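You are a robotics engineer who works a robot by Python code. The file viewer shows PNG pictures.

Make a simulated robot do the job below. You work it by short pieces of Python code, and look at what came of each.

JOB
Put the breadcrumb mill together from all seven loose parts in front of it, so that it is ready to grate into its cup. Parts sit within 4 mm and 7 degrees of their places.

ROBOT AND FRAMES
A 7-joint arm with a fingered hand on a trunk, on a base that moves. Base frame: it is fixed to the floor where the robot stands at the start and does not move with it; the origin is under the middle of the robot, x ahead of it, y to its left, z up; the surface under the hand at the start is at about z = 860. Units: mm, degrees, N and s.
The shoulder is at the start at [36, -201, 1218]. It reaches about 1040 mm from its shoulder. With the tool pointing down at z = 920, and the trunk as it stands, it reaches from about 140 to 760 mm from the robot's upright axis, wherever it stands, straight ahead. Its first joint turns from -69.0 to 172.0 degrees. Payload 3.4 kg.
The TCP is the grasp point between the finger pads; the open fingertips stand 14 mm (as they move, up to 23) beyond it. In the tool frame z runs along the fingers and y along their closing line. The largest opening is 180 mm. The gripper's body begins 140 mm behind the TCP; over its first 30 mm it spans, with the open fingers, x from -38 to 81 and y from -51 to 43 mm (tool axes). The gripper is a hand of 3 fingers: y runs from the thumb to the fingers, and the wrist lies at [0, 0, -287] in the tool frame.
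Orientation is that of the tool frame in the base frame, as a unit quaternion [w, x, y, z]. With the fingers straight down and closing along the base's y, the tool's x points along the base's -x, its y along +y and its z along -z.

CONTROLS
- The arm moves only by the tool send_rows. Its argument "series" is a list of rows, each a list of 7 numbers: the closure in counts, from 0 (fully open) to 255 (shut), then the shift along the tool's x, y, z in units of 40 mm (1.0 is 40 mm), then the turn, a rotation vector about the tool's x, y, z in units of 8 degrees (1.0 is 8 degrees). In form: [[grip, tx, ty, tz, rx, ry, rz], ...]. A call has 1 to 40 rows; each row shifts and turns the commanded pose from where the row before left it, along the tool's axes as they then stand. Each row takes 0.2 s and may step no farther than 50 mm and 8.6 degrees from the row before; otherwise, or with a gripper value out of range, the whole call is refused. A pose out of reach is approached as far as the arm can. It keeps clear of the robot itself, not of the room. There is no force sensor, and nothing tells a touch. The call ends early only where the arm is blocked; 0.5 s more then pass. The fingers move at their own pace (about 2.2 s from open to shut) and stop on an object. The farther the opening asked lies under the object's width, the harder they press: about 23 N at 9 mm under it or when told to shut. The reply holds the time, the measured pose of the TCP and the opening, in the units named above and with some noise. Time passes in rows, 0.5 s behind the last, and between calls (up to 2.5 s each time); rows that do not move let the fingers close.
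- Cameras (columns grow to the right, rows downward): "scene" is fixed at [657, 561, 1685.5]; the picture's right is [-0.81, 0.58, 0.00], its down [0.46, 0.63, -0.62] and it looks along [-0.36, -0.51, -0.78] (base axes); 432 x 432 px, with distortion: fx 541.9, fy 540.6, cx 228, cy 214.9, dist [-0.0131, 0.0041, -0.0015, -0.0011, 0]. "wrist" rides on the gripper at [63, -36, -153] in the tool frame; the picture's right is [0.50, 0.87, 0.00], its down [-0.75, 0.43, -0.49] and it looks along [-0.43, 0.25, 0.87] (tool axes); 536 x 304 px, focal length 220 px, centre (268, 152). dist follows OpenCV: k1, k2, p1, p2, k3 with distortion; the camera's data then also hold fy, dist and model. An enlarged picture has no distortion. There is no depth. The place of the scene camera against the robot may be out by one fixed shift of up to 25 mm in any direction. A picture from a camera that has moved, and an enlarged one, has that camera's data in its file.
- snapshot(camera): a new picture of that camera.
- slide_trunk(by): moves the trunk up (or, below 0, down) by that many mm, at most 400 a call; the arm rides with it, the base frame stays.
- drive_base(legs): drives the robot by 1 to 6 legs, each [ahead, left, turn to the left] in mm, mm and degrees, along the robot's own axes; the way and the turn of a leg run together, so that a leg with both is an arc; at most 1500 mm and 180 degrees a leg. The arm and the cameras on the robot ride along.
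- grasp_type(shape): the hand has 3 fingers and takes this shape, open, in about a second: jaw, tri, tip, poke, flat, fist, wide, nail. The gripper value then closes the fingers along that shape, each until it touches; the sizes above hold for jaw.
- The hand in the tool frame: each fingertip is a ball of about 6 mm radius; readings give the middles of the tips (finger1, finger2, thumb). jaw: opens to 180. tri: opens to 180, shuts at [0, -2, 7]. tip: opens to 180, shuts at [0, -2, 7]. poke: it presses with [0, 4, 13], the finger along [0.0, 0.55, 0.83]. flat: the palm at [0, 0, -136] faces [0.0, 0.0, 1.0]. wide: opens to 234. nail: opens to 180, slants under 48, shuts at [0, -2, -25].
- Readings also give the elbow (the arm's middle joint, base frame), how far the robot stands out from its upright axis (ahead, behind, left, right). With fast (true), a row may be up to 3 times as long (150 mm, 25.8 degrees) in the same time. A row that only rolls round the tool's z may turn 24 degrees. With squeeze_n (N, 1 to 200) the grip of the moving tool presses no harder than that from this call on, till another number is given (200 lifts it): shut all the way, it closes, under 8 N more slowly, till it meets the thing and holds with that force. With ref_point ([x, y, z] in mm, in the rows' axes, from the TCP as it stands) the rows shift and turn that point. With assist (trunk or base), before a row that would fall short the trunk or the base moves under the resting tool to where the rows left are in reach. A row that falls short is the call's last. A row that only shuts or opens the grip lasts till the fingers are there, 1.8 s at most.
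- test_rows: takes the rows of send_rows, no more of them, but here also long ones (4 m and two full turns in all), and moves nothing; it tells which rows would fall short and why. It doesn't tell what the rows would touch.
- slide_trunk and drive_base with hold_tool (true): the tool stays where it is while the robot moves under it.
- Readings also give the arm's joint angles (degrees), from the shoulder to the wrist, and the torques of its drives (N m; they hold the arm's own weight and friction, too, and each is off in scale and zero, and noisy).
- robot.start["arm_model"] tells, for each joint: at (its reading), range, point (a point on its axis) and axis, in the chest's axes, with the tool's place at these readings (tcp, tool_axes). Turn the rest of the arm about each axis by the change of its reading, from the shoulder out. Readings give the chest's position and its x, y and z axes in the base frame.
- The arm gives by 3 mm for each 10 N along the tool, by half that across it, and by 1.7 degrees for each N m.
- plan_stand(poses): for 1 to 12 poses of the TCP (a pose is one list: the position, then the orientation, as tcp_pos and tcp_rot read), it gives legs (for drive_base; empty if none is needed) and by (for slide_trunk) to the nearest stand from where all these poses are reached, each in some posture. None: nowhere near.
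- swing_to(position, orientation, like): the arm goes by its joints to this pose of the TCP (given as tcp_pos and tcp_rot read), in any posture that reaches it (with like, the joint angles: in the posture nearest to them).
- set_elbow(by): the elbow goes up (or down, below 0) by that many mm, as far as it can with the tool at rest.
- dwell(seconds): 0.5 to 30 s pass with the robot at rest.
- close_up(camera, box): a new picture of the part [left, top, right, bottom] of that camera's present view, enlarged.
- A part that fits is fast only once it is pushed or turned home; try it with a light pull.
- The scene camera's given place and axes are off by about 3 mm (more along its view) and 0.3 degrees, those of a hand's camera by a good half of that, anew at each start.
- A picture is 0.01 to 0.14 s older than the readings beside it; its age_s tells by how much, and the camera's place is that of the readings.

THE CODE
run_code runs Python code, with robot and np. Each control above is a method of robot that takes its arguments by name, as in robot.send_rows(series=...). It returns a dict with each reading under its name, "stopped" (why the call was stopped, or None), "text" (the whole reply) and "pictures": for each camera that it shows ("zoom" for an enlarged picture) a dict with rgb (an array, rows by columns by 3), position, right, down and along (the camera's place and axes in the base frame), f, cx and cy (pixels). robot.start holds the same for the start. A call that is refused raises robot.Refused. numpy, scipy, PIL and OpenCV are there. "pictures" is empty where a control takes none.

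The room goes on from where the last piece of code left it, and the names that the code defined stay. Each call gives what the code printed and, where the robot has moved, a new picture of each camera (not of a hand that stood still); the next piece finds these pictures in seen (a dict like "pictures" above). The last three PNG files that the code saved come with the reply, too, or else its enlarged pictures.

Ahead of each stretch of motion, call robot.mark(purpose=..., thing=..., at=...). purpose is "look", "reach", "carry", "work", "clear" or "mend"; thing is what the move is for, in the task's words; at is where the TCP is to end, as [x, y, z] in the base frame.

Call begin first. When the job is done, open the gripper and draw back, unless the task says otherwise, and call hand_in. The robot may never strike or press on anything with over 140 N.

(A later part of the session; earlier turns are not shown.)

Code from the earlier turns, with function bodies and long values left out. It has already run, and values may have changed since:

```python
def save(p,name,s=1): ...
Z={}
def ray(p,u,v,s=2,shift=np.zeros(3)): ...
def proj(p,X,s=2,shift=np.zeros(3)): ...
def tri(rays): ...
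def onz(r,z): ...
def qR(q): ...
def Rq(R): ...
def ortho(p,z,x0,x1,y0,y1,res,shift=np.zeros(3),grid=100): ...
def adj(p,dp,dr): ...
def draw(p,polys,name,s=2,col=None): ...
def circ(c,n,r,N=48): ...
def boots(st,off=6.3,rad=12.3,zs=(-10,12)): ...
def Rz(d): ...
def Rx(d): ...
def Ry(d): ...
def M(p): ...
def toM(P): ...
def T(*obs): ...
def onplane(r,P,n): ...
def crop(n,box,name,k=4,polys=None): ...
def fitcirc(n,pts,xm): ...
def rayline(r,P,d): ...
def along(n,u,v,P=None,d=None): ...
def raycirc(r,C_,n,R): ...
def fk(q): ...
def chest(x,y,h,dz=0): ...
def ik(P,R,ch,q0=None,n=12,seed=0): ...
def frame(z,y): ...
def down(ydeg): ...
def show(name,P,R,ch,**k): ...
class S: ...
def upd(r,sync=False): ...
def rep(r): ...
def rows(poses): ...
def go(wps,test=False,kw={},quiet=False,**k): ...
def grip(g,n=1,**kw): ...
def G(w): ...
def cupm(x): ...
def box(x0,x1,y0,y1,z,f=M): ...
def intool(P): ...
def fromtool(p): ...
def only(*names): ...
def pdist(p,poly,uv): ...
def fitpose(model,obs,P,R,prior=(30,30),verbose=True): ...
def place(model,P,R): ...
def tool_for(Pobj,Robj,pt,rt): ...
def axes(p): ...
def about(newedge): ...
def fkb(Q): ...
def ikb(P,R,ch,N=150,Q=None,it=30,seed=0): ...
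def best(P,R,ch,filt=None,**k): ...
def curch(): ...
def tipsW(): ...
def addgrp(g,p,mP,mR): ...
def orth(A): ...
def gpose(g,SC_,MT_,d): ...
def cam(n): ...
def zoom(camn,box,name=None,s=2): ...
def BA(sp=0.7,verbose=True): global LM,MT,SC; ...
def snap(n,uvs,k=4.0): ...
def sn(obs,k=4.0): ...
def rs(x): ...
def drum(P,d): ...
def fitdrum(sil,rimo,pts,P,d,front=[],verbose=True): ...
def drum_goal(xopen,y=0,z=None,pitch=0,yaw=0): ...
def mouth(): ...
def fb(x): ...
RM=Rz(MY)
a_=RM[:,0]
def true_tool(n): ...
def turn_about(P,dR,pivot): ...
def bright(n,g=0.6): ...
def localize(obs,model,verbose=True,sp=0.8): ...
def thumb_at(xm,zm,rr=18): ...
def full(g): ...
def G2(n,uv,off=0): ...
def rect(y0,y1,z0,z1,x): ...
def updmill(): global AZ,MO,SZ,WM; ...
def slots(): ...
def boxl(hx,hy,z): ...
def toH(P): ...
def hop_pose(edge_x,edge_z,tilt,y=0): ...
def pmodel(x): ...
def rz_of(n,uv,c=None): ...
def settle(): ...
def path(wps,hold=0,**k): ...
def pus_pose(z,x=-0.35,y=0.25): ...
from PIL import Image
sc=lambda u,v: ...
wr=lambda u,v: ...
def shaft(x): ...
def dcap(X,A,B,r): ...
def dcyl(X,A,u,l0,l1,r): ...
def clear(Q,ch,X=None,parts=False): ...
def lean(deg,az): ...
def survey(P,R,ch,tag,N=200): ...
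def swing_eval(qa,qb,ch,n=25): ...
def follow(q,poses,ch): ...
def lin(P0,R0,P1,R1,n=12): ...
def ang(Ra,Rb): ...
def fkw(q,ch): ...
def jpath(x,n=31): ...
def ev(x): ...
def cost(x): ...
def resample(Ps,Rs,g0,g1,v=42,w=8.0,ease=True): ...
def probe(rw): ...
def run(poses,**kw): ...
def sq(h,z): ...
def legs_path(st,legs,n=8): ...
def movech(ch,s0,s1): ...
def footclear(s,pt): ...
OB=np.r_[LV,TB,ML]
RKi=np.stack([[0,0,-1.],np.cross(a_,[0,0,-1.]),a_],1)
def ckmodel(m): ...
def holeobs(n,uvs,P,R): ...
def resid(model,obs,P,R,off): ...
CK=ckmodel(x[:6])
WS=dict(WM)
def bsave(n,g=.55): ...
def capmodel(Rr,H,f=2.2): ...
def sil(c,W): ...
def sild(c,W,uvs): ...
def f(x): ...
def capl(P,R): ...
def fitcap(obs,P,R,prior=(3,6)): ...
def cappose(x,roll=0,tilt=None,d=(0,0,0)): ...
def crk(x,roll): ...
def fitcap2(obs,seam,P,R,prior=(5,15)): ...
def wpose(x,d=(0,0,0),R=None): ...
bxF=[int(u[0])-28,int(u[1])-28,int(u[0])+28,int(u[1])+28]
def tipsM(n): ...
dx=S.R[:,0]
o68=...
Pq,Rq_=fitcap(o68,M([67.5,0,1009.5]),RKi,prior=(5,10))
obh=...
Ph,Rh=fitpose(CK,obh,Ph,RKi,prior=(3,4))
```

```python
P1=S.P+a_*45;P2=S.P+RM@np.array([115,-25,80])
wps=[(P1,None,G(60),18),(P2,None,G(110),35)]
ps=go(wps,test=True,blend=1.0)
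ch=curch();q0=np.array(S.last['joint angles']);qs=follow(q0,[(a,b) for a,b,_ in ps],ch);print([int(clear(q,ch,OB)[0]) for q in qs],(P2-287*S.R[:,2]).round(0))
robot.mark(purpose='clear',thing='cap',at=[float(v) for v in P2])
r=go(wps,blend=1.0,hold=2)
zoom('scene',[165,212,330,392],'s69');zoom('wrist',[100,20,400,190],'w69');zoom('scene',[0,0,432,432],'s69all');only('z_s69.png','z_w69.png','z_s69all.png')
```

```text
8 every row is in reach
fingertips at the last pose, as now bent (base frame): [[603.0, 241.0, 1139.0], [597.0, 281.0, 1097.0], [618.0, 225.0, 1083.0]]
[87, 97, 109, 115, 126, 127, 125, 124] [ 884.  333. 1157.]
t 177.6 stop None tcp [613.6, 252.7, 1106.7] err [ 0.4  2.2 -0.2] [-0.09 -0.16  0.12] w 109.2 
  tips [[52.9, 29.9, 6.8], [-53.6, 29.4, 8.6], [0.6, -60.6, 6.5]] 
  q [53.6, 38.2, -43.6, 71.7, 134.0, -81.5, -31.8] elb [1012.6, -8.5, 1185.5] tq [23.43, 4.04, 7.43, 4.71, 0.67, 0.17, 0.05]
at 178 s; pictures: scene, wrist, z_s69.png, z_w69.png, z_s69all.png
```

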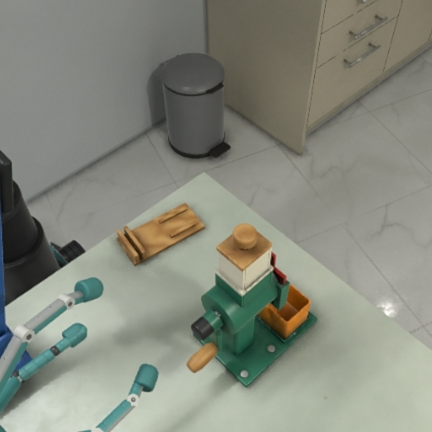

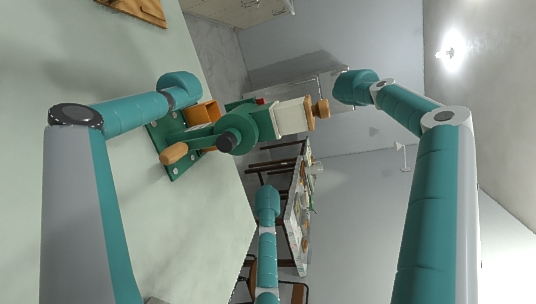

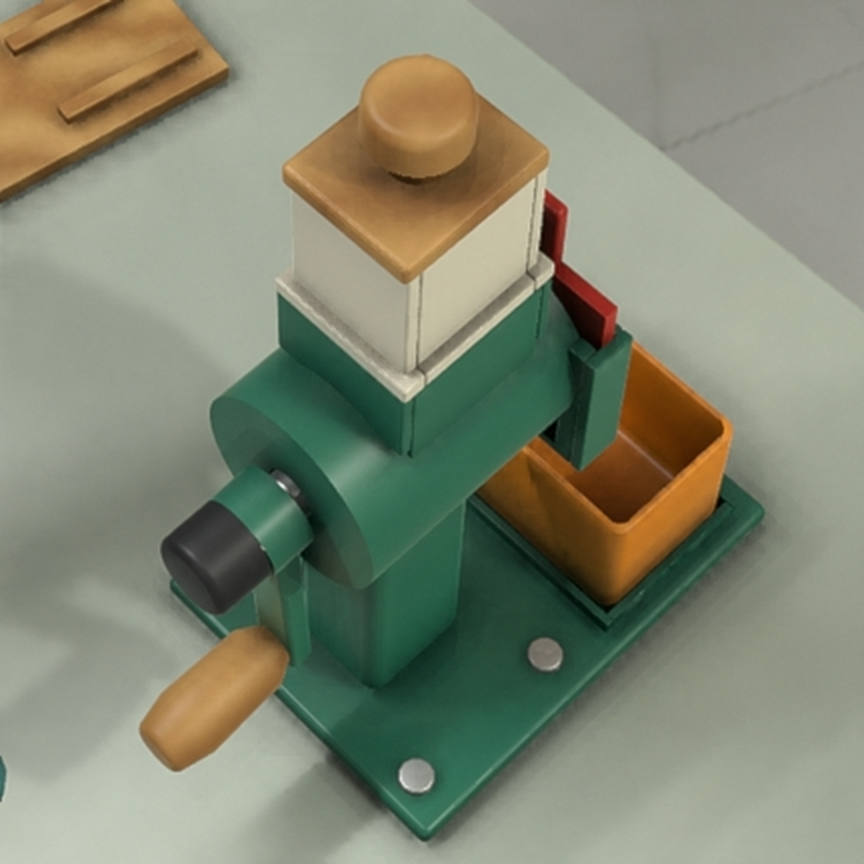

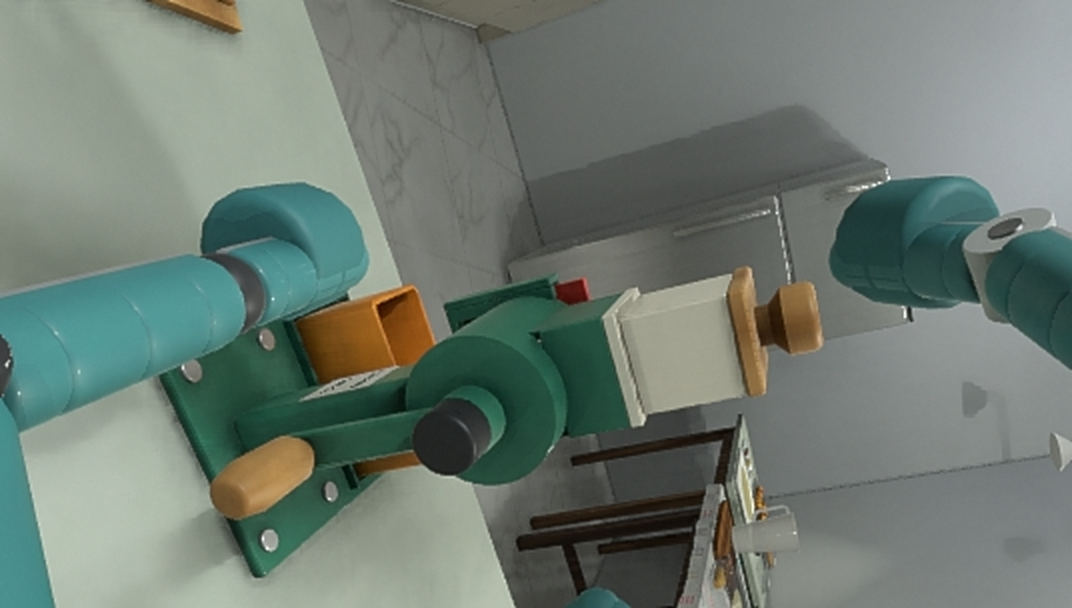

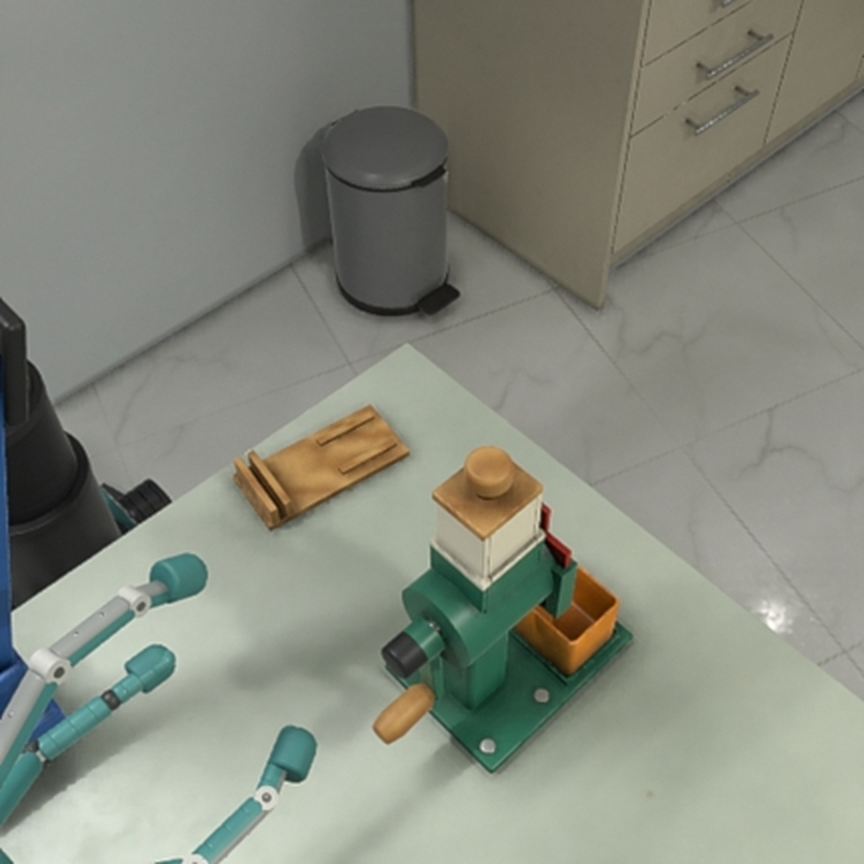

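```python
zoom('scene',bxF,'s70a');r=robot.dwell(seconds=5);upd(r);zoom('scene',bxF,'s70b');zoom('scene',[180,215,320,390],'s70')
for nm in ('s70a','s70b'):
    g=Z[nm]['rgb'].astype(float);m_=((g.max(2)-g.min(2)<14)&(g.mean(2)<85));ys,xs=np.nonzero(m_);print(nm,len(xs),xs.mean().round(1),ys.mean().round(1))
def red(n):
    g=Z[n]['rgb'].astype(float);m_=(g[...,0]>2.2*g[...,1])&(g[...,0]>2.0*g[...,2])&(g[...,0]>70)&(g[...,1]<1.3*g[...,2]+10);ys,xs=np.nonzero(m_);return len(xs),xs.mean().round(1),ys.mean().round(1),ys.min()
print(red('s47'),red('s70'))
im=Image.new('RGB',(1296,648))
for i,n in enumerate(['s47','s70']): im.paste(Image.fromarray(Z[n]['rgb']).resize((648,648),Image.LANCZOS),(648*i,0))
im.save('o1.png');only('o1.png','z_s70b.png')
```

```text
s70a 22558 248.3 201.1
s70b 22567 248.3 201.2
(508, np.float64(284.4), np.float64(133.5), np.int64(92)) (523, np.float64(284.8), np.float64(133.3), np.int64(92))
at 183 s; pictures: scene, wrist, z_s70.png, o1.png, z_s70b.png
```

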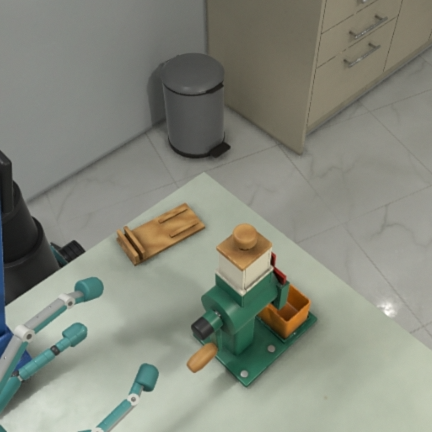

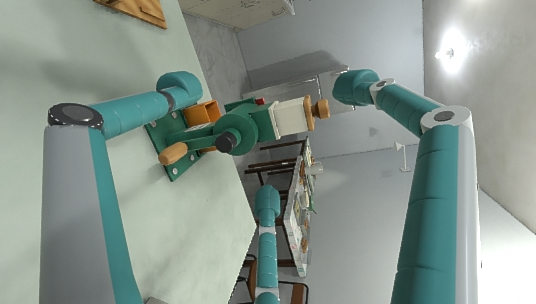

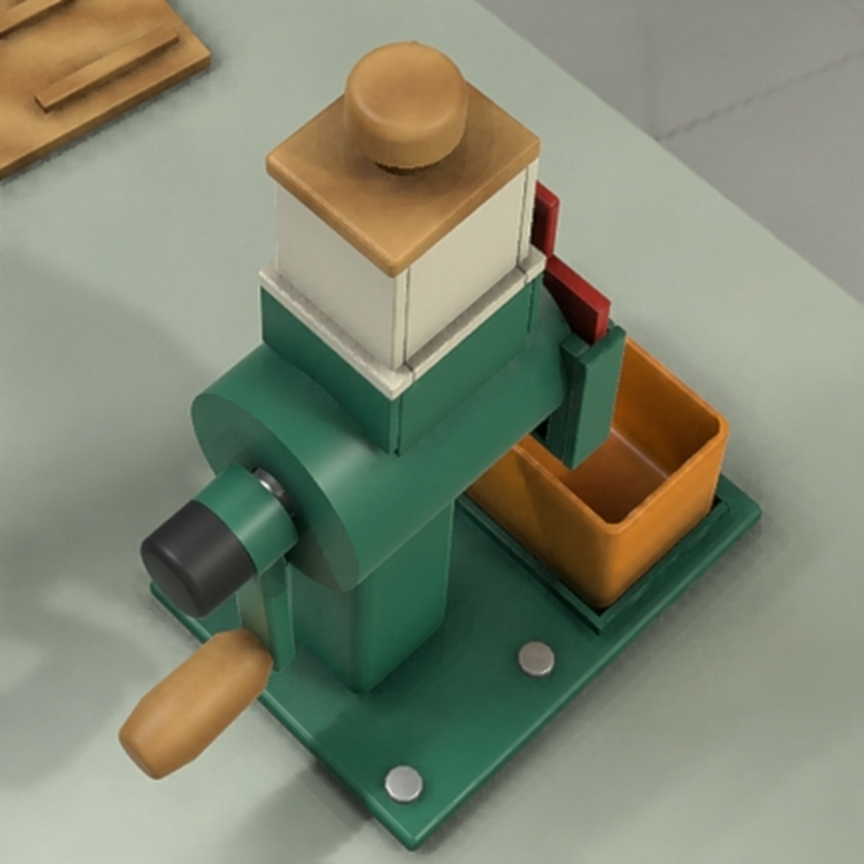

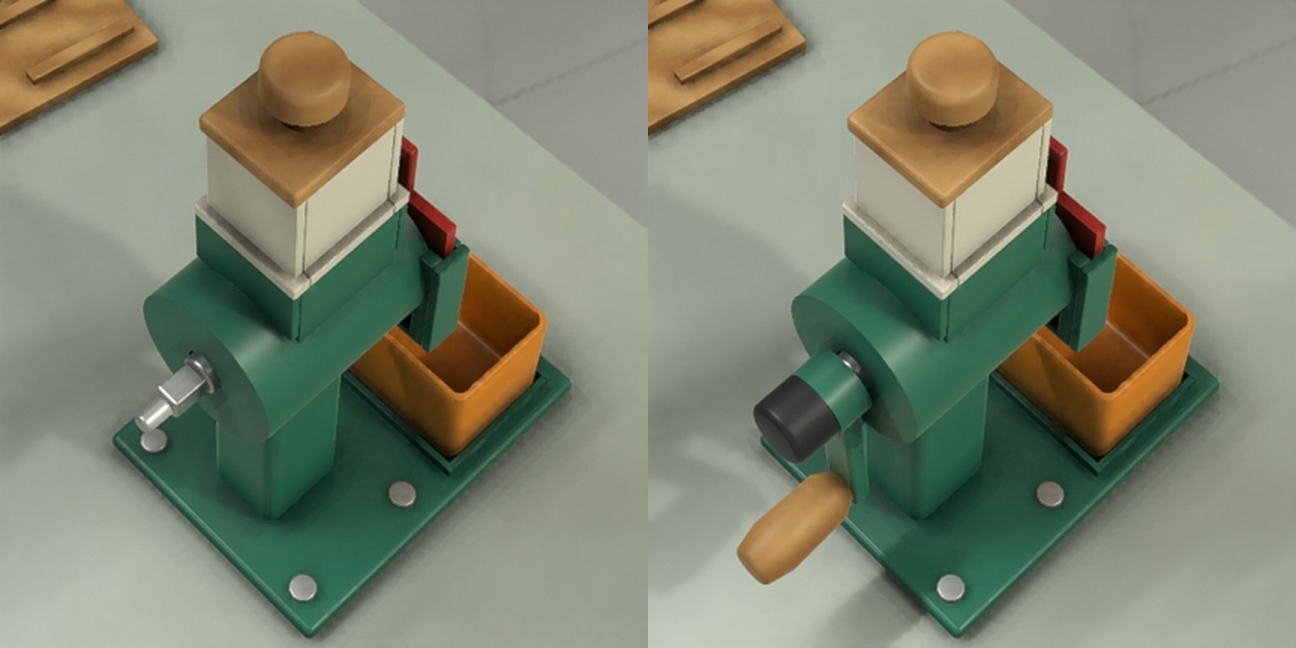

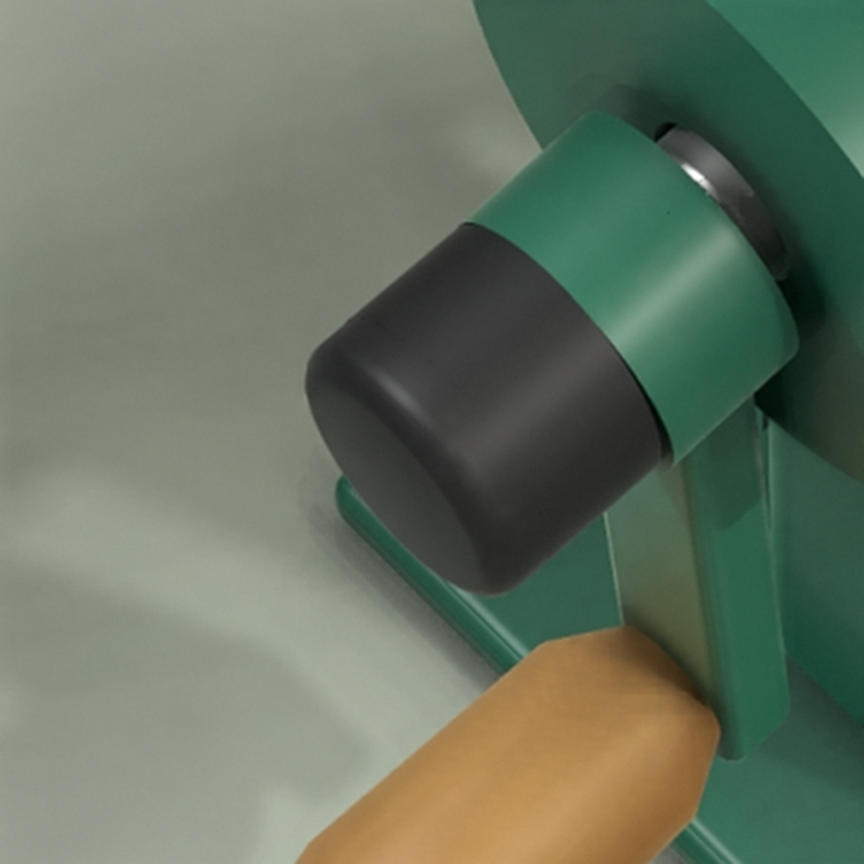

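Request:
hand_in()

```text
Handed in.
```

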